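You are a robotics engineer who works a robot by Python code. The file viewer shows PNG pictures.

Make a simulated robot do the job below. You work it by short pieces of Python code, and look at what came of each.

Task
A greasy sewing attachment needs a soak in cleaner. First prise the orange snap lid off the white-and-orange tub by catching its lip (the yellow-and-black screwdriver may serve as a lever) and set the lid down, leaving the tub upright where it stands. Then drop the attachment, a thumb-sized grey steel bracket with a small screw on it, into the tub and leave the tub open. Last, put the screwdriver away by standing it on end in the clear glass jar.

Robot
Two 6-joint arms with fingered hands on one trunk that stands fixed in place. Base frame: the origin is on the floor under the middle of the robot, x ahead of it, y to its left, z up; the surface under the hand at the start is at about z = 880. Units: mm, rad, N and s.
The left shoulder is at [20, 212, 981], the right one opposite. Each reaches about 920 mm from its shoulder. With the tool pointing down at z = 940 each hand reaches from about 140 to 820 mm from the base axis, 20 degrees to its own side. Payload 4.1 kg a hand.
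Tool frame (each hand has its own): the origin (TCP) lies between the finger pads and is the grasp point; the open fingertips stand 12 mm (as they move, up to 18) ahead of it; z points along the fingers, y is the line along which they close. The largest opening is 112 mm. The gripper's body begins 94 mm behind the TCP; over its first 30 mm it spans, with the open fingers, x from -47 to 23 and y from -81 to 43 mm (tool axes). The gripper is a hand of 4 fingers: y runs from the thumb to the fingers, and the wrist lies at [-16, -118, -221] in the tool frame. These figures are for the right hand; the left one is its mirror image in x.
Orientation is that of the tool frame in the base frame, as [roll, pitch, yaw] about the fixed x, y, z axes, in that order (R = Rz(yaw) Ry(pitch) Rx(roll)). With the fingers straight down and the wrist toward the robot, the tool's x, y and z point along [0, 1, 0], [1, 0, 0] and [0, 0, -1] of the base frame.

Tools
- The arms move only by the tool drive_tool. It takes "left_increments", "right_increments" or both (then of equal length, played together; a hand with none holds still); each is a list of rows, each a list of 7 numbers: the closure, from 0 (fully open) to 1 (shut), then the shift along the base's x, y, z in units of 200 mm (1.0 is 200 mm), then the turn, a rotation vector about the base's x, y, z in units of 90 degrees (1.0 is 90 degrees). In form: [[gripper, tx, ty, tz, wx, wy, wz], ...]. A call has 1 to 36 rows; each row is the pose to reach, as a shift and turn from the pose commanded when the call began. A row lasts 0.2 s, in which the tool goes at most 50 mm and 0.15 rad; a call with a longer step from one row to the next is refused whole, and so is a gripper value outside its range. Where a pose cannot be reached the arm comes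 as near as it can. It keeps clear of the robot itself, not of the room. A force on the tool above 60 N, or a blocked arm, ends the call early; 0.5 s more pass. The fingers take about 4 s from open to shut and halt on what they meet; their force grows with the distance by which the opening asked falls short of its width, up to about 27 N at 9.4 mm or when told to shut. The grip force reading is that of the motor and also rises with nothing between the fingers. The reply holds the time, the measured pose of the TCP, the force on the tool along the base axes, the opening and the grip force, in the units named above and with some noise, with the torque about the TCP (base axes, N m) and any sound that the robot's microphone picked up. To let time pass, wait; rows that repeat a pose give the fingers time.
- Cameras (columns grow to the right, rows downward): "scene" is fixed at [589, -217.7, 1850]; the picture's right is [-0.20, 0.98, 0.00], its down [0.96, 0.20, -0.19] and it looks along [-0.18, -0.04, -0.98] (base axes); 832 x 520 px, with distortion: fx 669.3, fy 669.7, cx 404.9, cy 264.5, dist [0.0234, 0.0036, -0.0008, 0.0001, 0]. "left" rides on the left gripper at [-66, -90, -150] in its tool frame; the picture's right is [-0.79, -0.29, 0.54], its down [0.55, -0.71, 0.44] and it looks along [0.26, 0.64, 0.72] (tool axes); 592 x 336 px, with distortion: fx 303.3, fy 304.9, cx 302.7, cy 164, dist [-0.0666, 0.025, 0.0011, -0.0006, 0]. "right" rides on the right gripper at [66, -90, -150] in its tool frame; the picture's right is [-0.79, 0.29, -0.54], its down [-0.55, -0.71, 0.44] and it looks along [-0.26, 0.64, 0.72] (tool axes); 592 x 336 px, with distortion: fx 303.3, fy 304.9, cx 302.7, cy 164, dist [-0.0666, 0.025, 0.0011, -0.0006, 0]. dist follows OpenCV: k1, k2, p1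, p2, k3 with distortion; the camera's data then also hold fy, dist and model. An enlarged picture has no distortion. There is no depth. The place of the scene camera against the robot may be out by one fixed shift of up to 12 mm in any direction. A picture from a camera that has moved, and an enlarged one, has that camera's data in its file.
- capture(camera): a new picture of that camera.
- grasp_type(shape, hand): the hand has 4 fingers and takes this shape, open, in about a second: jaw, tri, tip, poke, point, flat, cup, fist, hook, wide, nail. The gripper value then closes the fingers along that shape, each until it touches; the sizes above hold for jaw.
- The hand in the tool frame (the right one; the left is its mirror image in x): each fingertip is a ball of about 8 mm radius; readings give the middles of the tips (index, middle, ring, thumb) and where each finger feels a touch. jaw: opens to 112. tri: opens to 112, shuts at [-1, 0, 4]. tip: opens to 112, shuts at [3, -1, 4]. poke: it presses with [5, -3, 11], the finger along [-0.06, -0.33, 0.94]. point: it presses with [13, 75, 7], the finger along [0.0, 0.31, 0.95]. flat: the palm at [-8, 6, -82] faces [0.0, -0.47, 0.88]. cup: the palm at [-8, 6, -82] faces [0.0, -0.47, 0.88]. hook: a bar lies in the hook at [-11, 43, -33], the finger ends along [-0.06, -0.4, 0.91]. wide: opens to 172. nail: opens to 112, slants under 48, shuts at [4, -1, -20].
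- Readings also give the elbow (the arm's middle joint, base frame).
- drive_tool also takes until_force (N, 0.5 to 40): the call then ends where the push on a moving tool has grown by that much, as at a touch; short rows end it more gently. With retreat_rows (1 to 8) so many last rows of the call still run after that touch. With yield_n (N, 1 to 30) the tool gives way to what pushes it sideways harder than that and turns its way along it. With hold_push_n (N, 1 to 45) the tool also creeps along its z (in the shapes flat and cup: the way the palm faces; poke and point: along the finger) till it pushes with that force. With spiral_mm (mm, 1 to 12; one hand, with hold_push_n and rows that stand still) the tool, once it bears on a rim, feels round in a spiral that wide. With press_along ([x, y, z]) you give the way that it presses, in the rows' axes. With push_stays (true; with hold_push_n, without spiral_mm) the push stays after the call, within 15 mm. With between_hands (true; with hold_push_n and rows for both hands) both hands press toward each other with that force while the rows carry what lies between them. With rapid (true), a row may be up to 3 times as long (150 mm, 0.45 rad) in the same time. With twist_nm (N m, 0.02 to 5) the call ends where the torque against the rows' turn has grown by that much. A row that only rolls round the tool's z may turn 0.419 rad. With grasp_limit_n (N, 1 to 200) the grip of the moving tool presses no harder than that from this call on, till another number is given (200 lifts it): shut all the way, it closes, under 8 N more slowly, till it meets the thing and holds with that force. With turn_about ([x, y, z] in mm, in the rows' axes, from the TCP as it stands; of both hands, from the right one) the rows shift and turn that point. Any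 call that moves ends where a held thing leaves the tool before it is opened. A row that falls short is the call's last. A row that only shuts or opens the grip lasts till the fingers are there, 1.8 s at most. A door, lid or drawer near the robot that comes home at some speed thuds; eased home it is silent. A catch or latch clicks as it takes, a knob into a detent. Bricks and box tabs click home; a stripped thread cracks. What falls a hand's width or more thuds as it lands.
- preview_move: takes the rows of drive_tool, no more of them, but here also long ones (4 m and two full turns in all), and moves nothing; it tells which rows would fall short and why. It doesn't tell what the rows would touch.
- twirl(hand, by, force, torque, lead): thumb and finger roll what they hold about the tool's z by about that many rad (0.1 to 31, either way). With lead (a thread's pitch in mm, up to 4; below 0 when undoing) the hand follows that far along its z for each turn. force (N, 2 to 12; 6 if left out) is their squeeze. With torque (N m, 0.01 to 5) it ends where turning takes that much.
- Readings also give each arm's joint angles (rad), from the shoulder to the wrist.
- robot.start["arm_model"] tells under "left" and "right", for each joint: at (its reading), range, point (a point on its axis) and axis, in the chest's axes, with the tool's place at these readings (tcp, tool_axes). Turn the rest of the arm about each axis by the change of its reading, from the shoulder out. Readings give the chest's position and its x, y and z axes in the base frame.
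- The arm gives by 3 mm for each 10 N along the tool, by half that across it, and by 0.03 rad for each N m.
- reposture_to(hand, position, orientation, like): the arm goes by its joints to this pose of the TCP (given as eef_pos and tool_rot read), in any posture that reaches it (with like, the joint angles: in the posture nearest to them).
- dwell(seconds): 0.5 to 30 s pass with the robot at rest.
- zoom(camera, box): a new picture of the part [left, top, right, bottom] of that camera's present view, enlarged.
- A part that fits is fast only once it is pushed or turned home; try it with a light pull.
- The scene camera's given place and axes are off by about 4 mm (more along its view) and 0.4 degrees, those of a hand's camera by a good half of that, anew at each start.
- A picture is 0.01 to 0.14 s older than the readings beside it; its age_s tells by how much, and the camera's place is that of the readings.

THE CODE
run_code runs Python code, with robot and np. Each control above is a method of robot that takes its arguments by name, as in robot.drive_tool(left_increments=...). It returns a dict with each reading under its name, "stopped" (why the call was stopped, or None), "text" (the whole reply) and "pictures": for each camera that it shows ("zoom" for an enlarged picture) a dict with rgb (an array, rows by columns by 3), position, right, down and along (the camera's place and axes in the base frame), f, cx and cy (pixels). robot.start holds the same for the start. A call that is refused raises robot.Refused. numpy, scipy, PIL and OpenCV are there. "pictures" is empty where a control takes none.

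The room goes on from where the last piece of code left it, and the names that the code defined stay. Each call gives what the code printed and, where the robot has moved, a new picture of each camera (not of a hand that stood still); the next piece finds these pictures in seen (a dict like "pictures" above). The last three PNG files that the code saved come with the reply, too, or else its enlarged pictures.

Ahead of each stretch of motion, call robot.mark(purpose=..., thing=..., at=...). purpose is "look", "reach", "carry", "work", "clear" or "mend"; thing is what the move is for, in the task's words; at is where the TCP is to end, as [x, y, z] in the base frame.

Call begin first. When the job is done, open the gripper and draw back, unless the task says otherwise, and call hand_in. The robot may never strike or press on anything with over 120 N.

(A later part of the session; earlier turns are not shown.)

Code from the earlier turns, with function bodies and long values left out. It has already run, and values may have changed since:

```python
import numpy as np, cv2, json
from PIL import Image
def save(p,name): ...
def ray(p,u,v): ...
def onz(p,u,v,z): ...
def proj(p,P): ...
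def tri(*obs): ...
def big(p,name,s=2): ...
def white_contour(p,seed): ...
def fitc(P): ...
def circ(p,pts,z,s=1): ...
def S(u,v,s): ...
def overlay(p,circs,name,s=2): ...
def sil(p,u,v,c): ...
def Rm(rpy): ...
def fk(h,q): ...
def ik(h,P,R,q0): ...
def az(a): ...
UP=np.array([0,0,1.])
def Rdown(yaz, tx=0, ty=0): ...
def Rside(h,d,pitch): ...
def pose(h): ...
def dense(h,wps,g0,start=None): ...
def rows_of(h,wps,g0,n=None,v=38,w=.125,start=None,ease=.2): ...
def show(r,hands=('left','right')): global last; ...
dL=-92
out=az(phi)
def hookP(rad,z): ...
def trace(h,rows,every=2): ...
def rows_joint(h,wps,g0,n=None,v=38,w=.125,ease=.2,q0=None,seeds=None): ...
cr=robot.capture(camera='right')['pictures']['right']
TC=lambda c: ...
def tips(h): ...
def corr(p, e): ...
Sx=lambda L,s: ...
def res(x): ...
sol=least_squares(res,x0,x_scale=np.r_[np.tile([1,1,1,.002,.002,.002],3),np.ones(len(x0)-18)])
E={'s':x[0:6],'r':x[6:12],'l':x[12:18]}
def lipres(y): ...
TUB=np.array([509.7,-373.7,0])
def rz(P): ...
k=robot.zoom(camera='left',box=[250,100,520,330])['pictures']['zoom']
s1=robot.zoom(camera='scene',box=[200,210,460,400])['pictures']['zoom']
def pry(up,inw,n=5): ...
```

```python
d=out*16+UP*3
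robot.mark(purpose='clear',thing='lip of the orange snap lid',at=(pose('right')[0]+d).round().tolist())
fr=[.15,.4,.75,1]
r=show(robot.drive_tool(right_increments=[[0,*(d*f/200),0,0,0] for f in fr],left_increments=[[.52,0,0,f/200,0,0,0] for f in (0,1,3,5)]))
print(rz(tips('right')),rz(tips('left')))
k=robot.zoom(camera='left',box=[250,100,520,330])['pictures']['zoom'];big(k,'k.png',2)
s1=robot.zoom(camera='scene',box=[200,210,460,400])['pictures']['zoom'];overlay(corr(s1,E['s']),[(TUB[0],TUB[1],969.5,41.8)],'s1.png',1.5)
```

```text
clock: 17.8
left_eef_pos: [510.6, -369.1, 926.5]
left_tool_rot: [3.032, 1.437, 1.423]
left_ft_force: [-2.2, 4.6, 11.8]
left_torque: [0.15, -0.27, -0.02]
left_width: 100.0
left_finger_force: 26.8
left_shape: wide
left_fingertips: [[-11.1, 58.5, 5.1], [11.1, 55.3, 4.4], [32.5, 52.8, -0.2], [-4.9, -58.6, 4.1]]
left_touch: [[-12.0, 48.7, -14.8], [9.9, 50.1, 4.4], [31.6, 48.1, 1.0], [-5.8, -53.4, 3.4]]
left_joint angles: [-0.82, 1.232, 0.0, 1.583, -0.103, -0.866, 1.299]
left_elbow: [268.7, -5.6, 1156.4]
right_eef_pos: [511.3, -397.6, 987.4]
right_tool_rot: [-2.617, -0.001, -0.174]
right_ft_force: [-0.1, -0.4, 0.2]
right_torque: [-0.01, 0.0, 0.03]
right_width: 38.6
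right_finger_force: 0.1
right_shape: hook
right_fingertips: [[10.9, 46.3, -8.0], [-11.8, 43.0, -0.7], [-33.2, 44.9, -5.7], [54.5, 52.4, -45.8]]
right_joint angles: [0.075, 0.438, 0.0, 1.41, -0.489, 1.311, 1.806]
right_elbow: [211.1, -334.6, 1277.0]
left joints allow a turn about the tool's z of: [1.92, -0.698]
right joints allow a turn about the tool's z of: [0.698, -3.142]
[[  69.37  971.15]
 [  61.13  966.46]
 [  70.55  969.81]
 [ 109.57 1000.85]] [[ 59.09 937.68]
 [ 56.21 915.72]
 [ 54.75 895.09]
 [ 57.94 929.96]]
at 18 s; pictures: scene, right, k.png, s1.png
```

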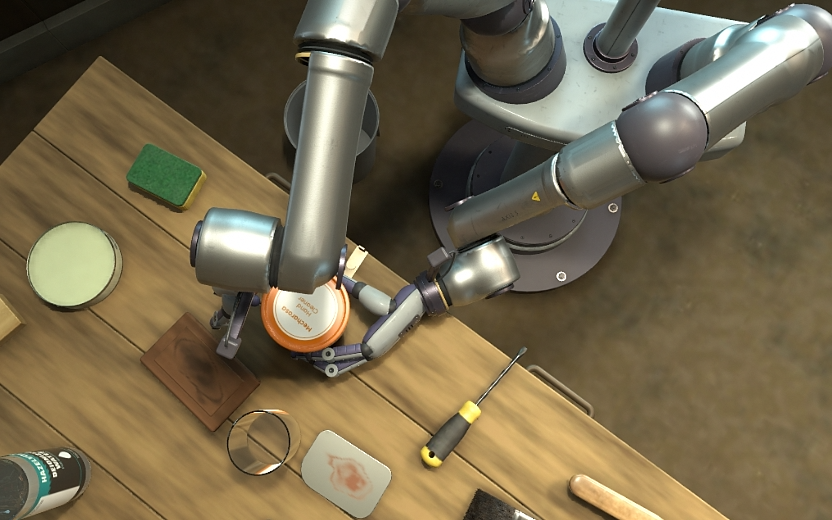

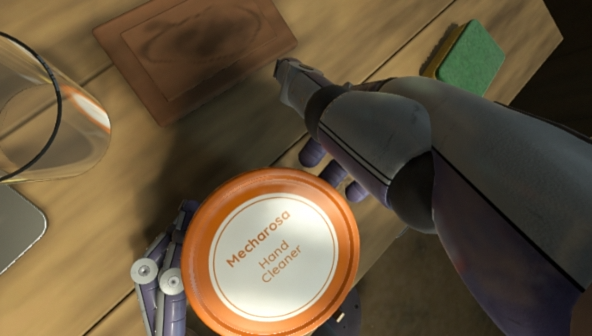

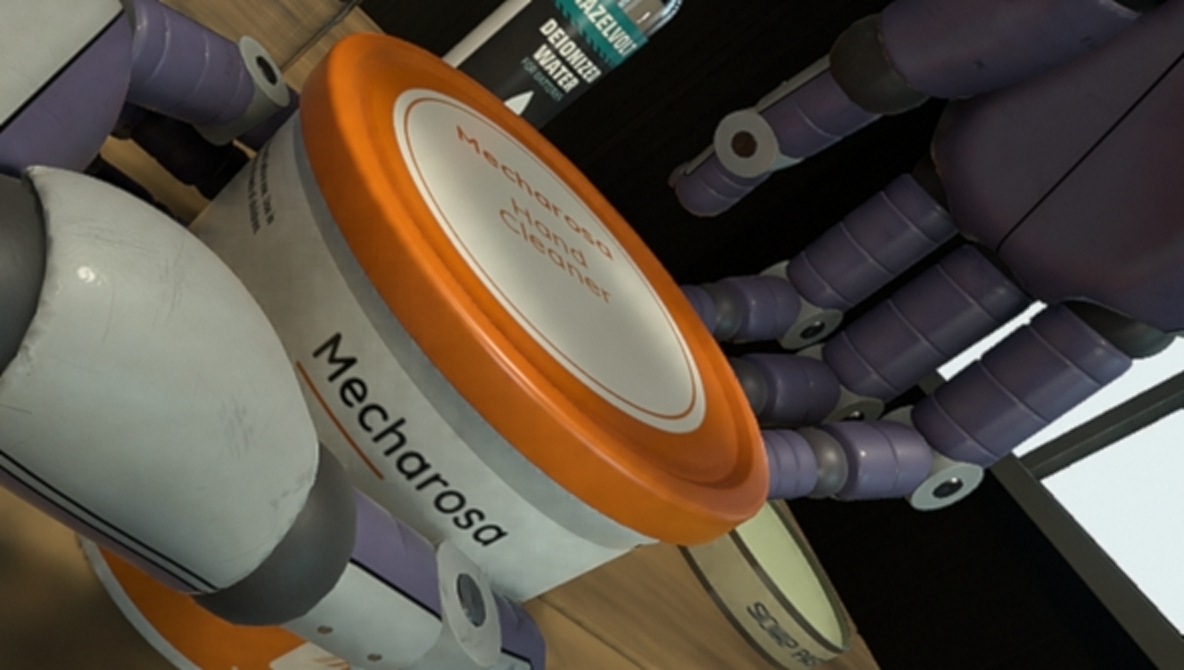

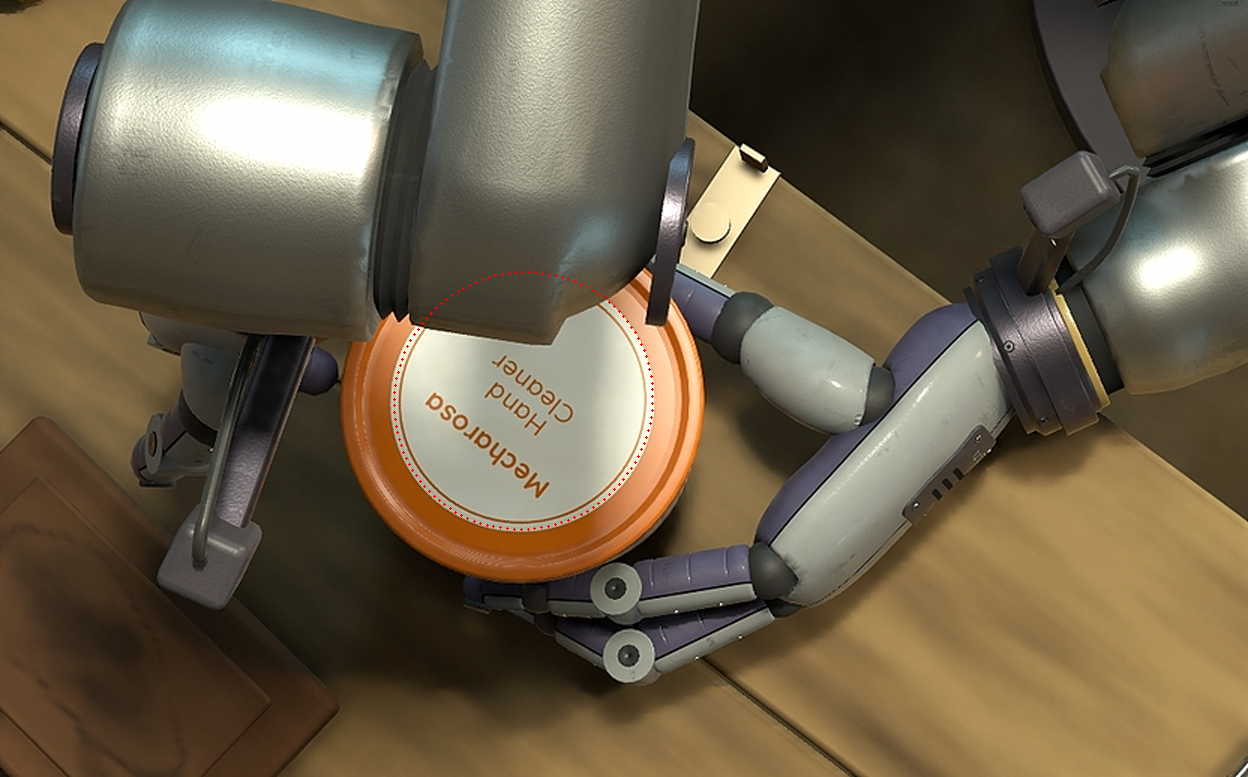

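```python
P0,R0=pose('left')
pre=[[.52,0,0,3/200,0,0,0],[.47,0,0,6/200,0,0,0],[.41,0,0,8/200,0,0,0],[.35,0,0,9/200,0,0,0],[.29,0,0,9/200,0,0,0],[.23,0,0,9/200,0,0,0]]
wl=[(P0-az(dL)*55+UP*10,R0,.1),(P0-az(dL)*130+UP*55+np.array([-15,0,0]),R0,0.05),(np.array([400,50,1070]),Rside('left',-80,15),0)]
rl=rows_of('left',wl,.23,n=16)
rl=pre+[[x[0],x[1],x[2],x[3]+9/200,*x[4:]] for x in rl]
Pr,Rr=pose('right');RLID=Rdown(-105)
wr=[(Pr+out*9-UP*4,Rr,0),(Pr+out*14+UP*15,Rdown(-101,25),0),(TUB+UP*1012,RLID,0)]
rr=[[0,*((out*9-UP*4)*f/200),0,0,0] for f in (.3,.7,1,1,1,1,1,1)]
r2=rows_of('right',wr[1:],0,n=10,start=(Pr+out*9-UP*4,Rr))
rr+=[[0,*(np.array(x[1:4])+(out*9-UP*4)/200),*x[4:]] for x in r2]
rr+=[rr[-1]]*(len(rl)-len(rr))
pv=robot.preview_move(left_increments=rl,right_increments=rr)['text'];print(pv)
assert pv.startswith('every row')
robot.mark(purpose='clear',thing='white-and-orange tub',at=[400,50,1075])
r=show(robot.drive_tool(left_increments=rl,right_increments=rr))
if not r['stopped']:
    robot.mark(purpose='reach',thing='orange snap lid',at=[510,-374,969])
    r=show(robot.grasp_type(shape='wide',hand='right'),('right',))
k=robot.zoom(camera='left',box=[300,140,500,300])['pictures']['zoom'];big(k,'k.png',2)
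s1=robot.zoom(camera='scene',box=[200,210,460,400])['pictures']['zoom'];overlay(corr(s1,E['s']),[(TUB[0],TUB[1],969.5,41.8)],'s1.png',1.5)
cr=robot.capture(camera='right')['pictures']['right'];overlay(corr(cr,E['r']),[(TUB[0],TUB[1],969.5,41.8),(TUB[0],TUB[1],961.5,57.7)],'o1.png')
```

```text
left hand would fall short: row 19, 20, 21, 22 (row 19: joint 3 at its end (1 is at the shoulder); short by 32.0 mm and 0.035 rad; another posture of the arm reaches the last pose)
left fingertips at the last pose, as now bent (base frame): [[458.0, 52.0, 1080.0], [455.0, 58.0, 1059.0], [450.0, 67.0, 1039.0], [343.0, 33.0, 1076.0]]
right fingertips at the last pose, as now bent (base frame): [[509.0, -422.0, 1021.0], [488.0, -413.0, 1014.0], [466.0, -409.0, 1019.0], [548.0, -439.0, 1059.0]]
Traceback (most recent call last):
  File "code20", line 14, in <module>
    assert pv.startswith('every row')
           ~~~~~~~~~~~~~^^^^^^^^^^^^^
AssertionError
at 18 s; pictures: scene
```

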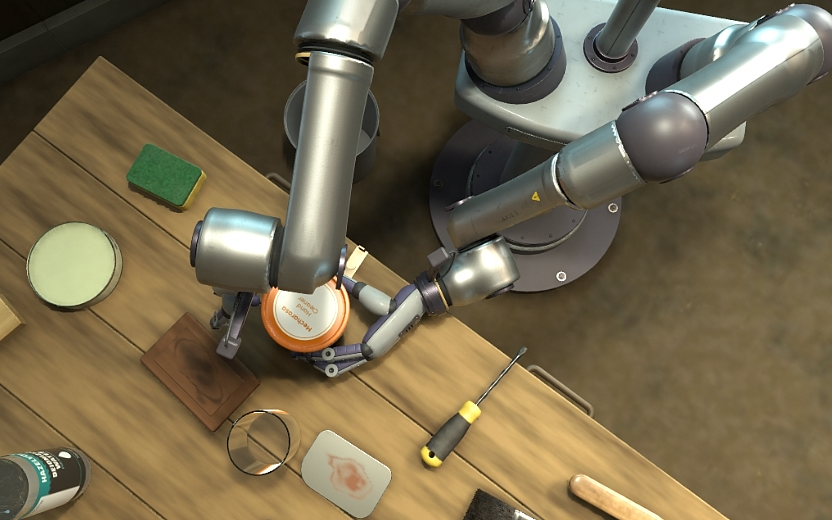

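```python
wl[-1]=(np.array([470,70,1050]),Rside('left',-88,10),0)
rl=pre+[[x[0],x[1],x[2],x[3]+9/200,*x[4:]] for x in rows_of('left',wl,.23,n=16)]
trace('left',rl,4)
pv=robot.preview_move(left_increments=rl,right_increments=rr)['text'];print(pv)
assert pv.startswith('every row')
robot.mark(purpose='clear',thing='white-and-orange tub',at=[470,70,1054])
r=show(robot.drive_tool(left_increments=rl,right_increments=rr))
if not r['stopped']:
    robot.mark(purpose='reach',thing='orange snap lid',at=[510,-374,969])
    r=show(robot.grasp_type(shape='wide',hand='right'),('right',))
cl=robot.capture(camera='left')['pictures']['left'];u,v=proj(cl,TUB+UP*960)[0];print(u,v)
k=robot.zoom(camera='left',box=[u-70,v-55,u+70,v+55])['pictures']['zoom'];overlay(corr(k,E['l']),[(TUB[0],TUB[1],969.5,41.8),(TUB[0],TUB[1],961.5,57.7)],'k.png')
s1=robot.zoom(camera='scene',box=[200,210,460,400])['pictures']['zoom'];overlay(corr(s1,E['s']),[(TUB[0],TUB[1],969.5,41.8)],'s1.png',1.5)
cr=robot.capture(camera='right')['pictures']['right'];overlay(corr(cr,E['r']),[(TUB[0],TUB[1],969.5,41.8),(TUB[0],TUB[1],961.5,57.7)],'o1.png')
```

```text
0 [ 511. -369.  930.] [-0.82  1.23  0.    1.59 -0.1  -0.86  1.3 ] 0.0 [[266.0, -6.0, 1159.0], [401.0, -143.0, 941.0]]
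4 [ 511. -369.  936.] [-0.83  1.21  0.    1.59 -0.1  -0.85  1.3 ] 0.0 [[265.0, -5.0, 1163.0], [401.0, -143.0, 947.0]]
8 [ 513. -319.  944.] [-0.76  1.12  0.    1.76 -0.17 -0.93  1.31] 0.0 [[275.0, 30.0, 1186.0], [403.0, -93.0, 956.0]]
12 [ 494. -191. 1008.] [-0.61  0.78  0.    2.15 -0.33 -1.    1.34] 0.0 [[257.0, 140.0, 1261.0], [384.0, 35.0, 1019.0]]
16 [ 479.  -52. 1047.] [-0.34  0.48  0.    2.4  -0.61 -0.96  1.41] 0.0 [[211.0, 256.0, 1300.0], [362.0, 170.0, 1063.0]]
20 [ 470.   64. 1059.] [-0.01  0.29  0.    2.48 -0.98 -0.93  1.56] 0.0 [[160.0, 329.0, 1308.0], [345.0, 281.0, 1081.0]]
21 [ 470.   70. 1059.] [ 0.01  0.28  0.    2.48 -1.   -0.93  1.57] 0.0 [[158.0, 332.0, 1308.0], [344.0, 287.0, 1081.0]]
every row is in reach
left fingertips at the last pose, as now bent (base frame): [[528.0, 64.0, 1060.0], [526.0, 69.0, 1039.0], [522.0, 77.0, 1018.0], [411.0, 62.0, 1056.0]]
right fingertips at the last pose, as now bent (base frame): [[509.0, -422.0, 1021.0], [488.0, -413.0, 1014.0], [466.0, -409.0, 1019.0], [548.0, -439.0, 1059.0]]
clock: 23.4
left_eef_pos: [469.0, 69.2, 1052.7]
left_tool_rot: [-3.046, 1.396, 1.702]
left_ft_force: [0.3, -0.6, -0.1]
left_torque: [0.0, -0.01, -0.01]
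left_width: 171.3
left_finger_force: 0.0
left_shape: wide
left_fingertips: [[-14.8, 91.9, -18.7], [11.5, 94.1, -19.0], [37.0, 93.9, -22.5], [0.1, -92.6, -18.4]]
left_joint angles: [0.007, 0.29, 0.0, 2.489, -0.991, -0.932, 1.567]
left_elbow: [164.2, 333.7, 1304.3]
right_eef_pos: [510.4, -374.5, 1013.0]
right_tool_rot: [-3.141, -0.002, -0.259]
right_ft_force: [-0.1, -0.2, -1.4]
right_torque: [0.02, 0.01, 0.0]
right_width: 40.0
right_finger_force: 0.1
right_shape: hook
right_fingertips: [[10.9, 46.3, -8.0], [-11.1, 50.4, 0.0], [-33.2, 44.9, -5.7], [54.5, 52.4, -45.8]]
right_joint angles: [-0.166, 0.518, 0.0, 1.524, -0.899, 1.574, 2.258]
right_elbow: [234.8, -284.7, 1277.3]
left joints allow a turn about the tool's z of: [5.411, -0.524]
right joints allow a turn about the tool's z of: [0.698, -1.571]
clock: 24.3
right_eef_pos: [510.4, -374.5, 1013.0]
right_tool_rot: [-3.141, -0.002, -0.259]
right_ft_force: [-0.3, 0.0, -0.4]
right_torque: [-0.02, -0.05, -0.02]
right_width: 140.4
right_finger_force: 0.0
right_shape: wide
right_fingertips: [[15.8, 92.2, -19.2], [-11.0, 92.7, -16.9], [-36.1, 91.2, -21.1], [7.5, -86.3, -12.9]]
right_joint angles: [-0.166, 0.518, 0.0, 1.525, -0.901, 1.574, 2.258]
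right_elbow: [234.8, -284.7, 1277.3]
431.9419117627927 291.05648510316655
Traceback (most recent call last):
  File "code21", line 13, in <module>
    k=robot.zoom(camera='left',box=[u-70,v-55,u+70,v+55])['pictures']['zoom'];overlay(corr(k,E['l']),[(TUB[0],TUB[1],969.5,41.8),(TUB[0],TUB[1],961.5,57.7)],'k.png')
      ~~~~~~~~~~^^^^^^^^^^^^^^^^^^^^^^^^^^^^^^^^^^^^^^^^^
Refused: 346.05648510316655 is not a number from 0 to 336
at 24 s; pictures: scene, right, left
```

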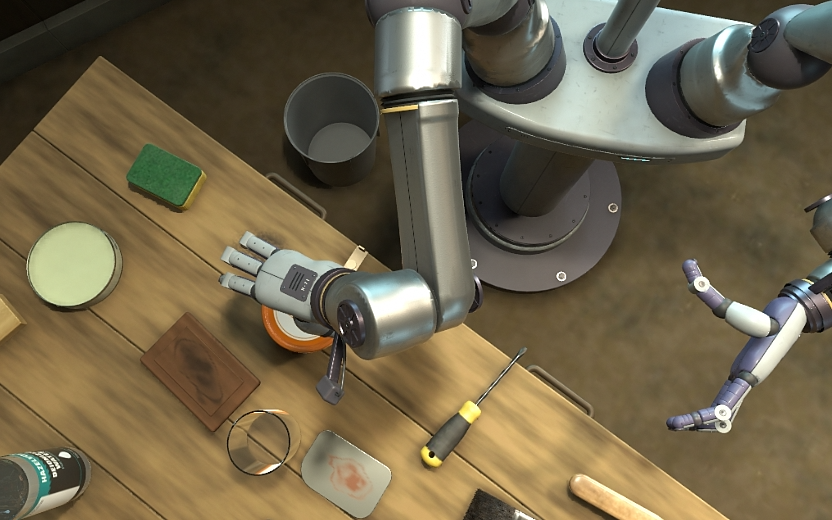

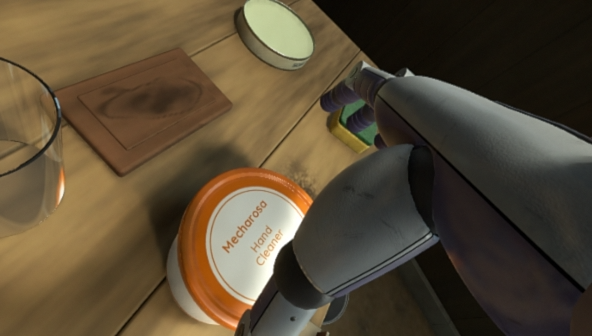

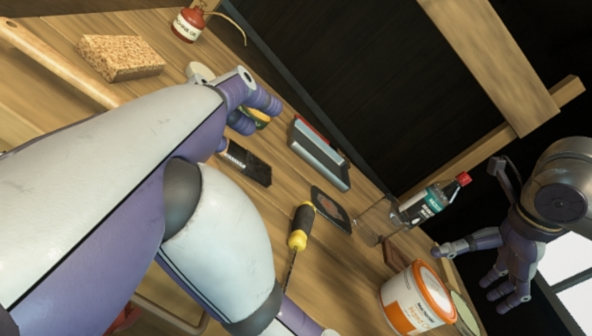

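```python
def zoomat(cam,P,w):
    p=robot.capture(camera=cam)['pictures'][cam];H,W=p['rgb'].shape[:2];u,v=proj(p,P)[0];h=w*H/W
    u=float(np.clip(u,w/2,W-w/2));v=float(np.clip(v,h/2,H-h/2))
    return corr(robot.zoom(camera=cam,box=[max(0,u-w/2),max(0,v-h/2),min(W,u+w/2),min(H,v+h/2)])['pictures']['zoom'],E[cam[0]])
C=[(TUB[0],TUB[1],969.5,41.8),(TUB[0],TUB[1],961.5,57.7)]
k=zoomat('left',TUB+UP*950,160);overlay(k,C,'k.png')
kr=zoomat('right',TUB+UP*965,300);overlay(kr,C,'o1.png')
```

```text
at 24 s; pictures: k.png, o1.png
```

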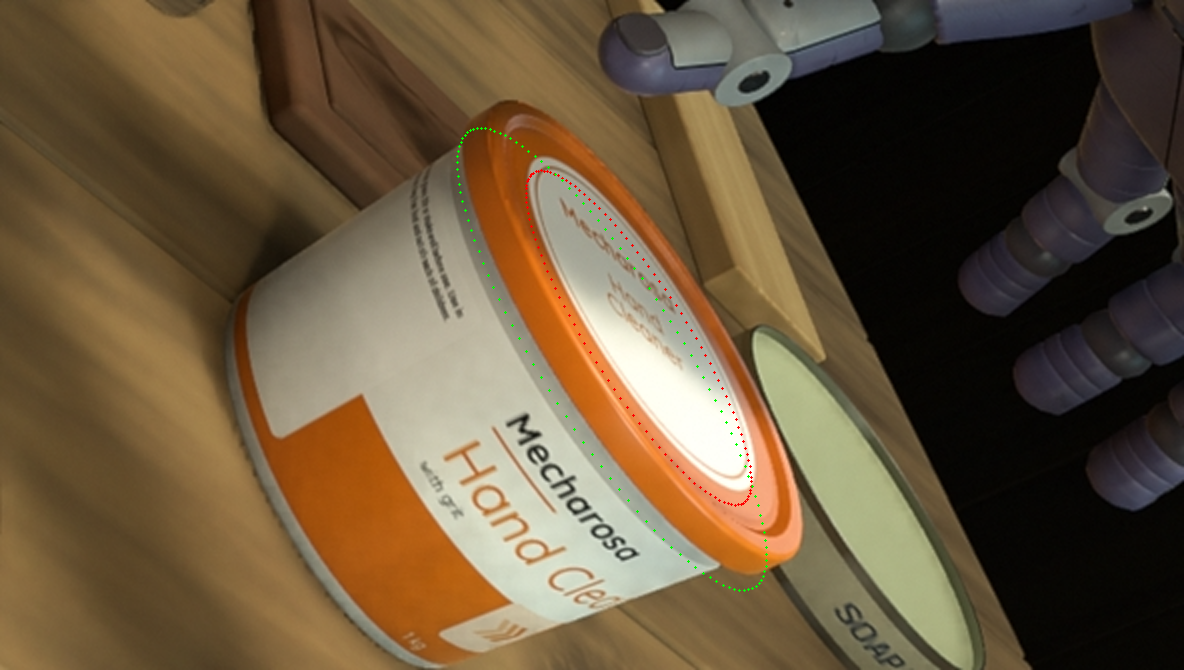

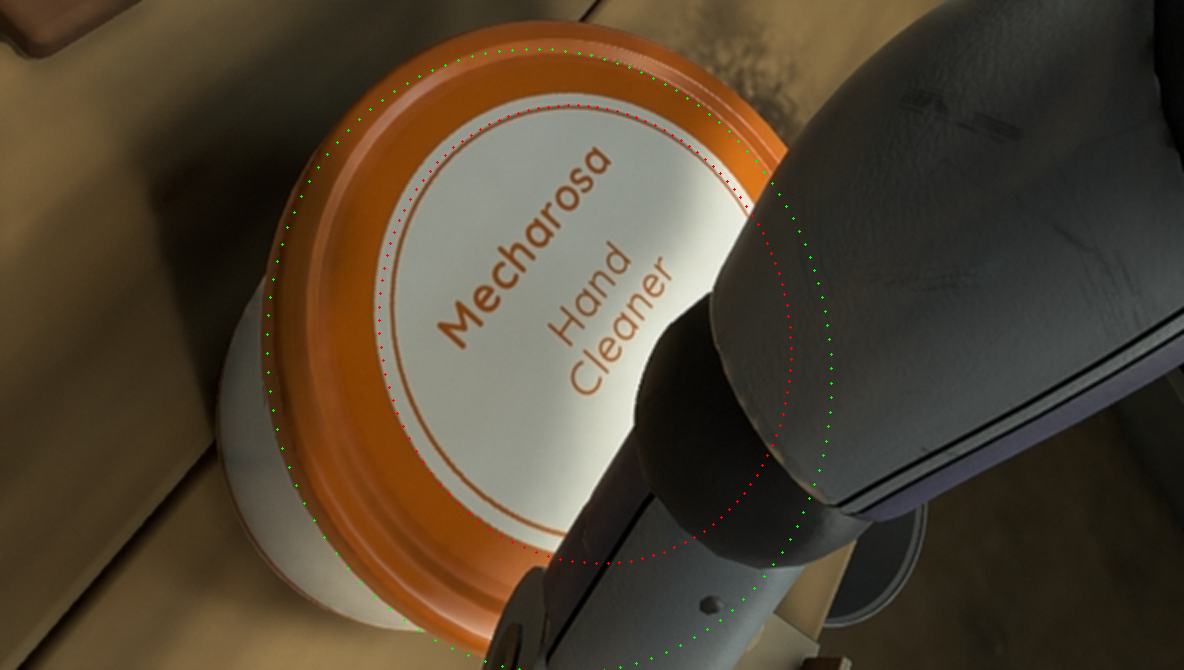

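```python
LID=np.array([511.3,-374,0]);PG=LID+RLID[:,0]*4+UP*967.5
robot.mark(purpose='reach',thing='orange snap lid',at=PG.round().tolist())
rr=rows_of('right',[(PG,RLID,.22)],0,n=5)
for g in (.27,.31,.35,.39,.43,.43): rr.append([g]+rr[-1][1:])
r=show(robot.drive_tool(right_increments=rr,grasp_limit_n=12),('right',))
print(rz(tips('right')))
k=zoomat('left',TUB+UP*960,160);big(k,'k.png')
```

```text
clock: 28.5
right_eef_pos: [515.5, -374.3, 968.4]
right_tool_rot: [3.141, 0.002, -0.267]
right_ft_force: [0.9, 0.6, 2.8]
right_mean force: [0.57, 0.3, 1.17]
right_torque: [0.07, -0.01, 0.02]
right_width: 107.3
right_finger_force: 12.1
right_shape: wide
right_fingertips: [[11.3, 64.6, 2.5], [-11.0, 63.6, 2.7], [-34.6, 61.5, 0.4], [-0.3, -64.2, 1.0]]
right_touch: [[9.9, 57.2, -6.7], [-11.0, 57.6, 3.3], -, [0.3, -57.5, -4.7]]
right_joint angles: [-0.133, 0.56, 0.0, 1.6, -0.916, 1.485, 2.337]
right_elbow: [247.6, -282.8, 1265.7]
right joints allow a turn about the tool's z of: [0.873, -1.571]
[[ 65.89 965.92]
 [ 62.87 965.76]
 [ 67.07 968.11]
 [ 65.38 967.36]]
at 28 s; pictures: scene, right, k.png
```

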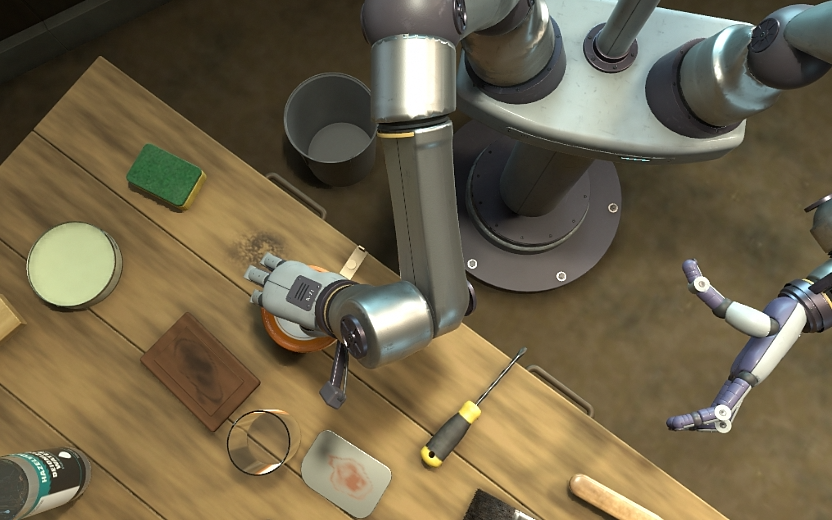

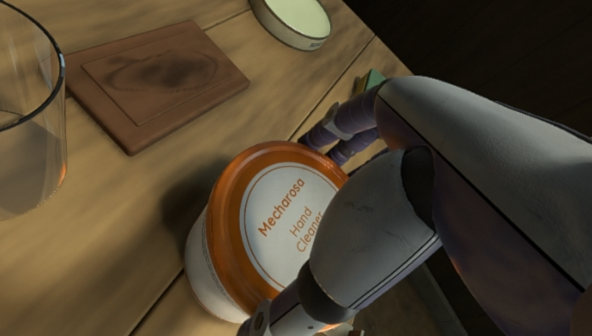

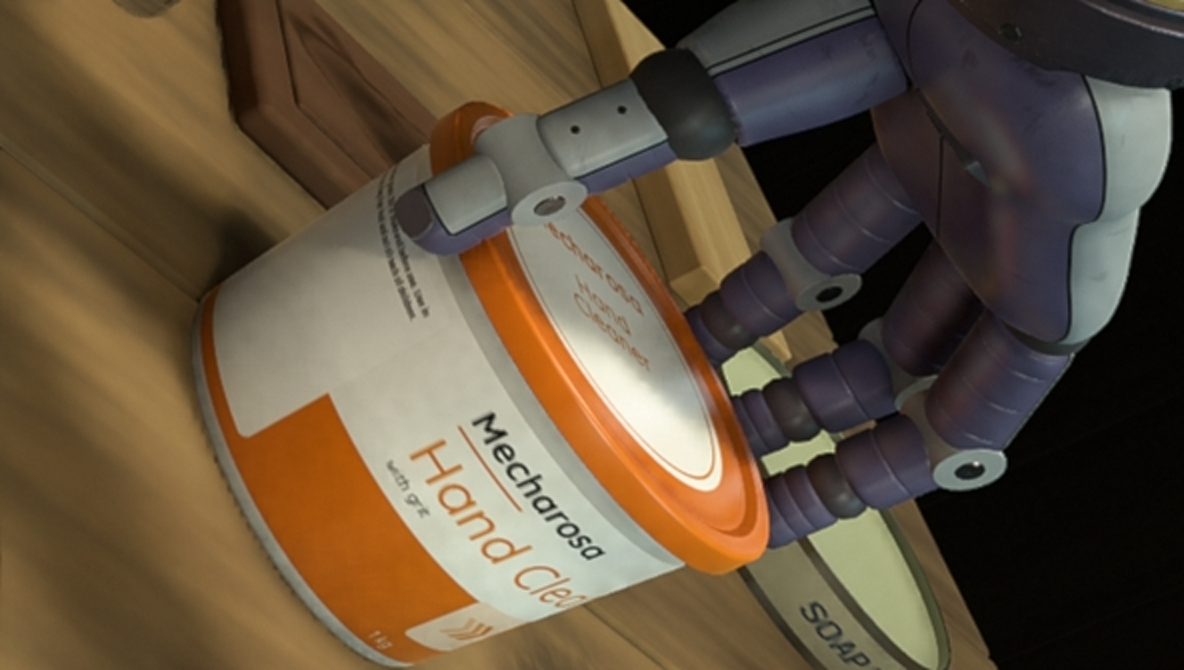

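```python
robot.mark(purpose='carry',thing='orange snap lid',at=[440,-505,893])
r=show(robot.drive_tool(right_increments=[[.43,0,0,z/200,0,0,0] for z in (3,7,12,17,22)],until_force=6),('right',))
k=zoomat('left',TUB+UP*965,160);big(k,'k.png')
```

```text
clock: 29.9
right_eef_pos: [513.9, -375.4, 991.1]
right_tool_rot: [3.141, 0.002, -0.265]
right_ft_force: [0.2, 0.0, -0.6]
right_torque: [0.02, 0.01, 0.04]
right_width: 108.1
right_finger_force: 11.9
right_shape: wide
right_fingertips: [[12.7, 64.3, 3.0], [-10.6, 64.8, 2.6], [-34.6, 61.5, 0.4], [0.9, -63.9, 2.4]]
right_touch: [[9.2, 57.7, -5.5], [-11.1, 59.1, 2.7], -, [-0.2, -56.7, -3.5]]
right_joint angles: [-0.148, 0.545, 0.0, 1.553, -0.906, 1.534, 2.295]
right_elbow: [243.0, -282.9, 1269.6]
right joints allow a turn about the tool's z of: [0.698, -1.571]
at 30 s; pictures: scene, right, k.png
```

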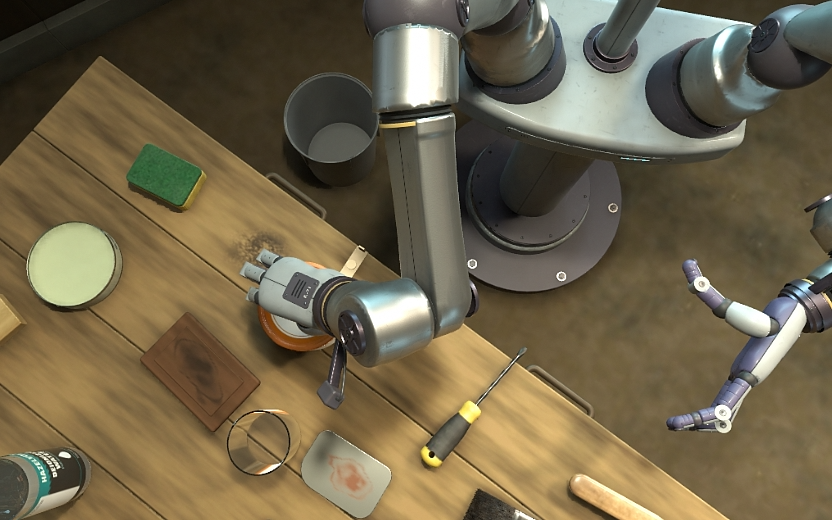

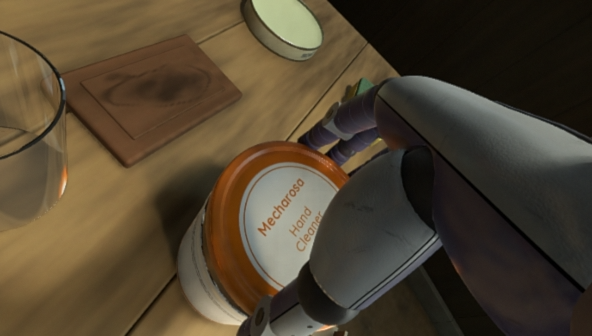

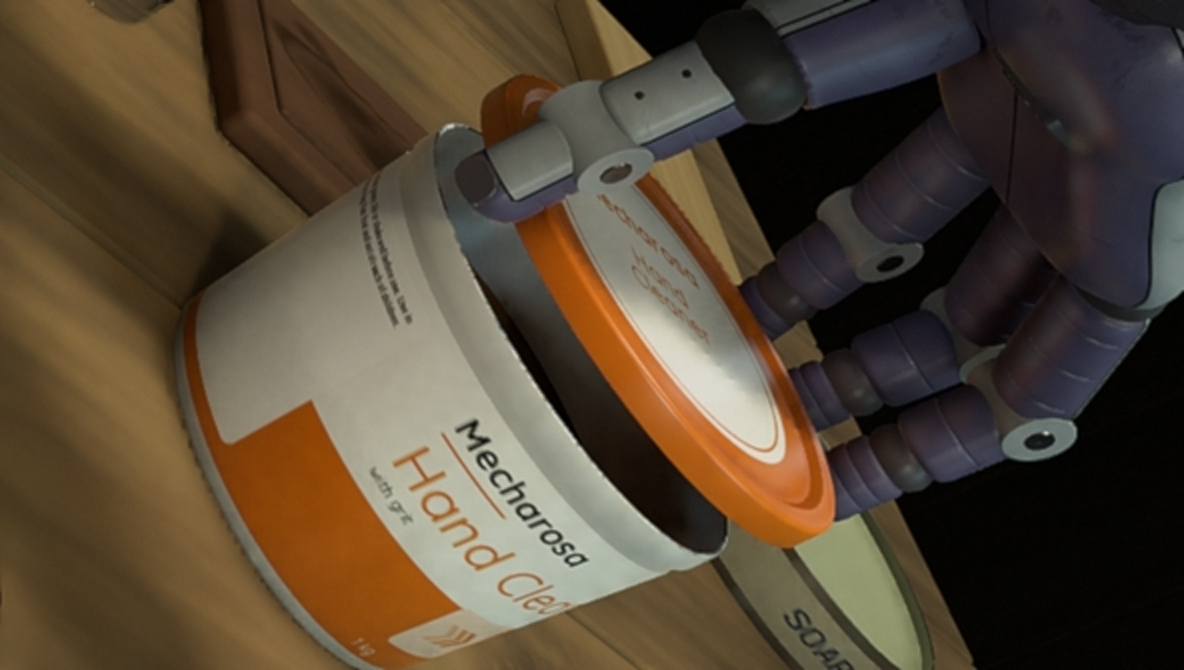

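```python
RS=Rdown(-80);PS=np.array([442,-500,900.])
robot.mark(purpose='carry',thing='orange snap lid',at=[442,-500,892])
rr=rows_of('right',[(np.array([485,-425,1003.]),Rdown(-96),.43),(np.array([445,-495,975.]),Rdown(-82),.43),(PS,RS,.43)],.43,v=30)
pv=robot.preview_move(right_increments=rr)['text'];print(len(rr),pv)
assert pv.startswith('every row')
r=show(robot.drive_tool(right_increments=rr),('right',))
if not r['stopped']:
    r=show(robot.drive_tool(right_increments=[[.43,0,0,-z/200,0,0,0] for z in (3,6,8,10,12)],until_force=2.5),('right',))
kr=zoomat('right',pose('right')[0],400);big(kr,'k.png')
```

```text
10 every row is in reach
right fingertips at the last pose, as now bent (base frame): [[466.0, -561.0, 895.0], [443.0, -565.0, 895.0], [420.0, -565.0, 898.0], [432.0, -436.0, 896.0]]
clock: 32.2
right_eef_pos: [442.8, -499.2, 897.0]
right_tool_rot: [-3.141, 0.002, 0.169]
right_ft_force: [-0.4, 0.5, -0.2]
right_torque: [0.01, 0.03, -0.01]
right_width: 108.0
right_finger_force: 11.5
right_shape: wide
right_fingertips: [[11.8, 66.3, 2.2], [-11.3, 65.5, 2.6], [-34.6, 61.5, 0.4], [-0.6, -62.1, 1.3]]
right_touch: [[11.0, 58.5, -6.0], [-11.4, 59.6, 2.2], -, [0.5, -55.2, -4.4]]
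right_joint angles: [0.267, 0.314, 0.0, 2.135, -1.433, 0.899, 2.211]
right_elbow: [164.1, -367.7, 1285.7]
right joints allow a turn about the tool's z of: [1.745, -0.873]
clock: 33.7
right_eef_pos: [441.0, -499.5, 891.0]
right_tool_rot: [3.14, 0.004, 0.176]
right_ft_force: [0.4, 0.0, 0.0]
right_torque: [-0.08, 0.0, -0.02]
right_width: 107.9
right_finger_force: 12.5
right_shape: wide
right_fingertips: [[11.8, 66.3, 2.2], [-11.3, 65.5, 2.6], [-34.6, 61.5, 0.4], [-0.6, -62.1, 1.3]]
right_touch: [[10.1, 58.8, -5.8], [-11.0, 61.8, 4.2], -, [-0.4, -56.5, -3.1]]
right_joint angles: [0.281, 0.321, 0.0, 2.152, -1.47, 0.887, 2.239]
right_elbow: [165.8, -368.2, 1287.1]
right joints allow a turn about the tool's z of: [1.745, -0.873]
stopped in row 5 (right hand): the force on the tool changed by as much as was asked; the commanded pose now lies on the row's line, as far along as the tool got
at 34 s; pictures: scene, right, k.png
```

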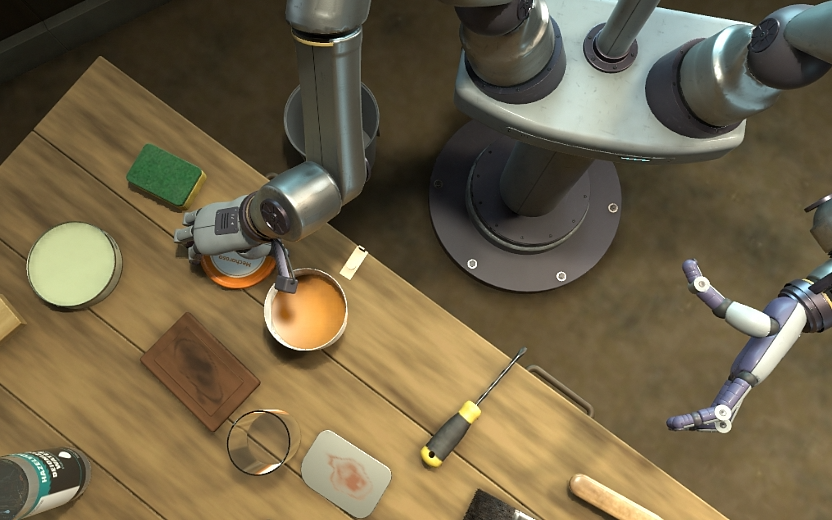

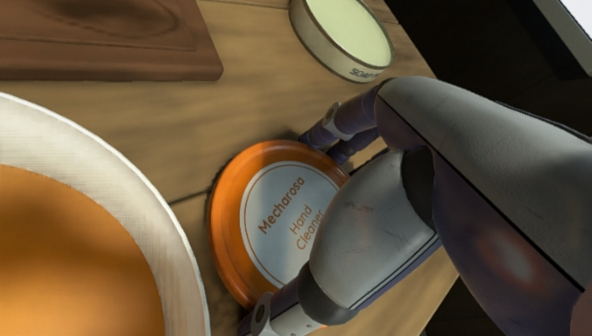

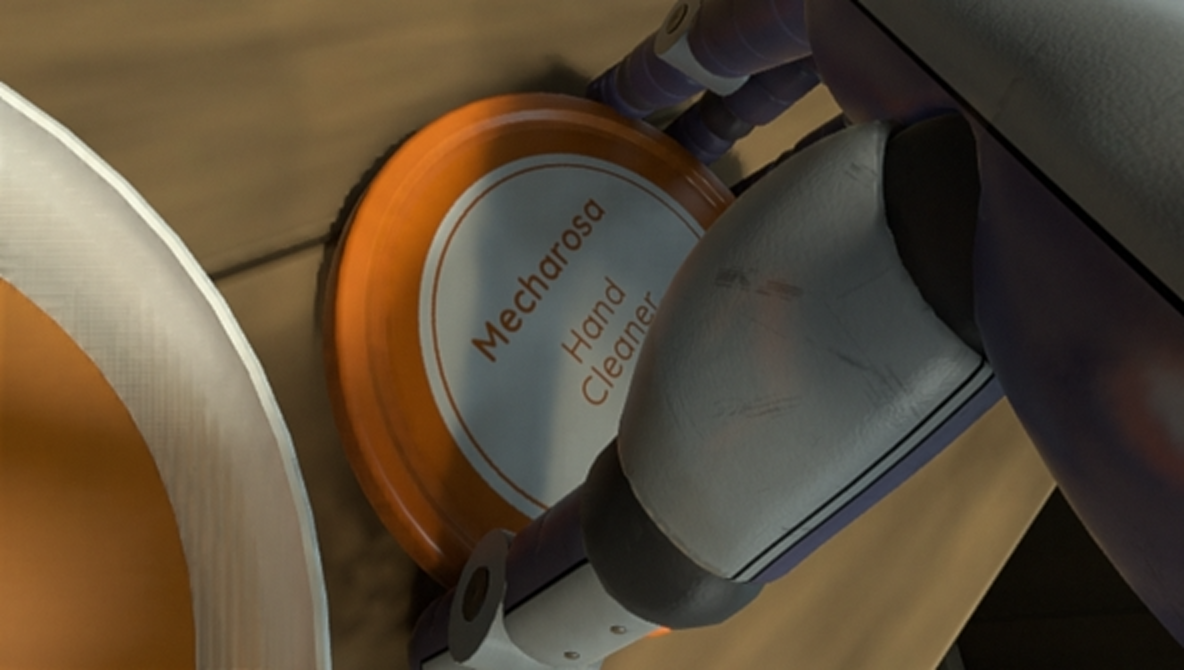

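```python
robot.mark(purpose='clear',thing='orange snap lid',at=[432,-492,950])
P0,R0=pose('right')
pre=[[g,0,0,0,0,0,0] for g in (.37,.32,.27,.24)]
rr=pre+rows_of('right',[(P0+UP*22,R0,.24),(np.array([428,-495,950.]),Rdown(-85),.24)],.24,n=4)
r=show(robot.drive_tool(right_increments=rr),('right',))
A_=np.array([x_ for x_ in sol.x[22:34].reshape(4,3)]);ATT=A_.mean(0);ax=(A_[0]+A_[1]-A_[2]-A_[3]);aa=np.degrees(np.arctan2(ax[1],ax[0]));print(ATT,aa)
RA=Rdown(aa-90)
robot.mark(purpose='reach',thing='sewing attachment',at=[420,-333,875])
r=show(robot.grasp_type(shape='nail',hand='right'),('right',))
s1=corr(robot.zoom(camera='scene',box=[140,170,400,370])['pictures']['zoom'],E['s']);big(s1,'s1.png',1.5)
```

```text
clock: 36.4
right_eef_pos: [429.5, -494.3, 950.4]
right_tool_rot: [3.138, -0.008, 0.088]
right_ft_force: [-0.5, 0.1, -0.3]
right_torque: [-0.01, 0.01, -0.01]
right_width: 130.8
right_finger_force: 0.0
right_shape: wide
right_fingertips: [[12.3, 72.0, -2.5], [-10.2, 72.9, -0.7], [-35.1, 72.5, -5.4], [0.6, -74.0, -3.0]]
right_joint angles: [0.183, 0.227, 0.0, 2.082, -1.262, 1.025, 2.119]
right_elbow: [136.5, -353.9, 1307.4]
right joints allow a turn about the tool's z of: [1.571, -1.047]
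[ 422.62 -334.6   880.42] -20.932147481084165
clock: 37.3
right_eef_pos: [429.4, -494.4, 950.0]
right_tool_rot: [3.14, -0.006, 0.088]
right_ft_force: [0.1, 1.1, -0.2]
right_torque: [0.01, 0.02, -0.02]
right_width: 104.0
right_finger_force: 0.0
right_shape: nail
right_fingertips: [[11.9, 63.4, 4.4], [-11.9, -11.3, -29.0], [-27.8, -18.4, -37.5], [0.7, -64.1, 1.9]]
right_joint angles: [0.183, 0.229, 0.0, 2.082, -1.26, 1.025, 2.117]
right_elbow: [137.9, -354.2, 1304.1]
at 37 s; pictures: scene, right, s1.png
```

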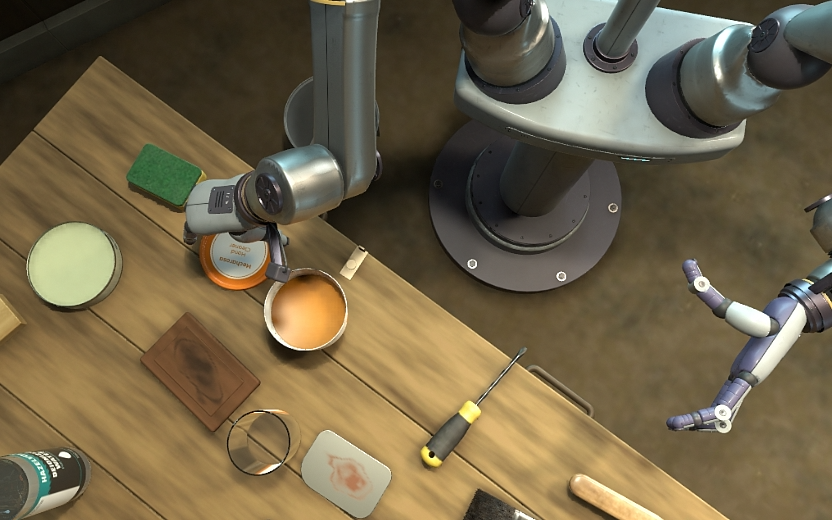

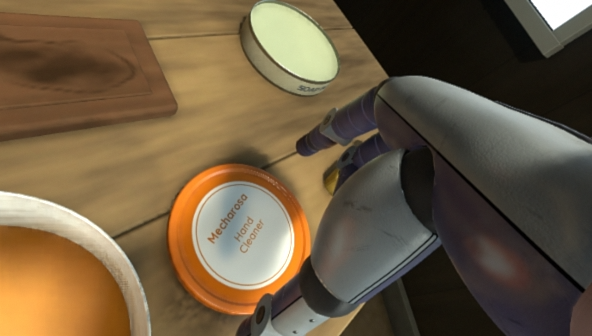

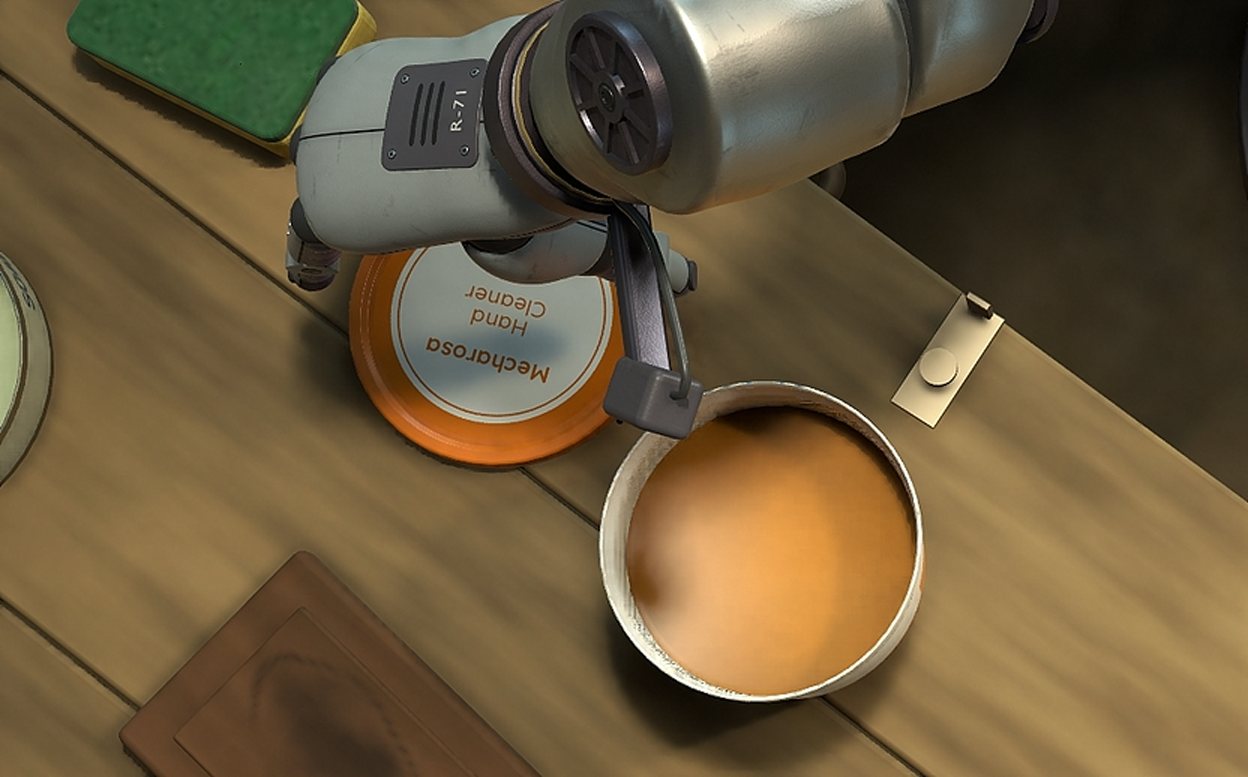

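```python
PA=np.r_[ATT[:2],920]-RA[:,0]*4
rr=rows_of('right',[(np.array([408,-420,972.]),Rdown(-100),.4),(np.array([413,-337,958.]),RA,.68),(PA,RA,.73)],0,n=13)
pv=robot.preview_move(right_increments=rr)['text'];print(len(rr),pv)
assert pv.startswith('every row')
r=show(robot.drive_tool(right_increments=rr),('right',))
print(tips('right'))
kr=zoomat('right',ATT+UP*20,260)
def marks(p,P,name,s=2):
    im=cv2.resize(p['rgb'],None,fx=s,fy=s,interpolation=cv2.INTER_CUBIC).copy()
    for q in proj(p,P): cv2.circle(im,tuple(int(round(a)) for a in (q+.5)*s-.5),3,(0,255,0),-1)
    Image.fromarray(im).save(name)
marks(kr,np.r_[A_,tips('right')],'k.png')
k=zoomat('left',ATT+UP*40,160);marks(k,np.r_[A_,tips('right')],'k2.png')
```

```text
13 every row is in reach
right fingertips at the last pose, as now bent (base frame): [[408.0, -396.0, 915.0], [414.0, -317.0, 952.0], [401.0, -305.0, 962.0], [442.0, -274.0, 918.0]]
clock: 40.6
right_eef_pos: [418.8, -333.1, 920.1]
right_tool_rot: [-3.141, -0.001, -0.368]
right_ft_force: [-0.4, 0.5, -0.7]
right_torque: [-0.03, -0.03, -0.01]
right_width: 30.5
right_finger_force: 0.0
right_shape: nail
right_fingertips: [[9.4, 21.3, -18.7], [-11.4, -16.0, -34.6], [-26.4, -21.1, -45.3], [-0.7, -23.2, -20.6]]
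right_joint angles: [-0.213, 0.431, 0.0, 2.049, -0.855, 1.361, 2.702]
right_elbow: [207.7, -288.9, 1298.0]
right joints allow a turn about the tool's z of: [0.524, -1.745]
[[ 419.89 -356.36  938.8 ]
 [ 413.88 -314.08  954.7 ]
 [ 401.71 -303.92  965.39]
 [ 426.47 -311.21  940.71]]
at 41 s; pictures: scene, right, k.png, k2.png
```

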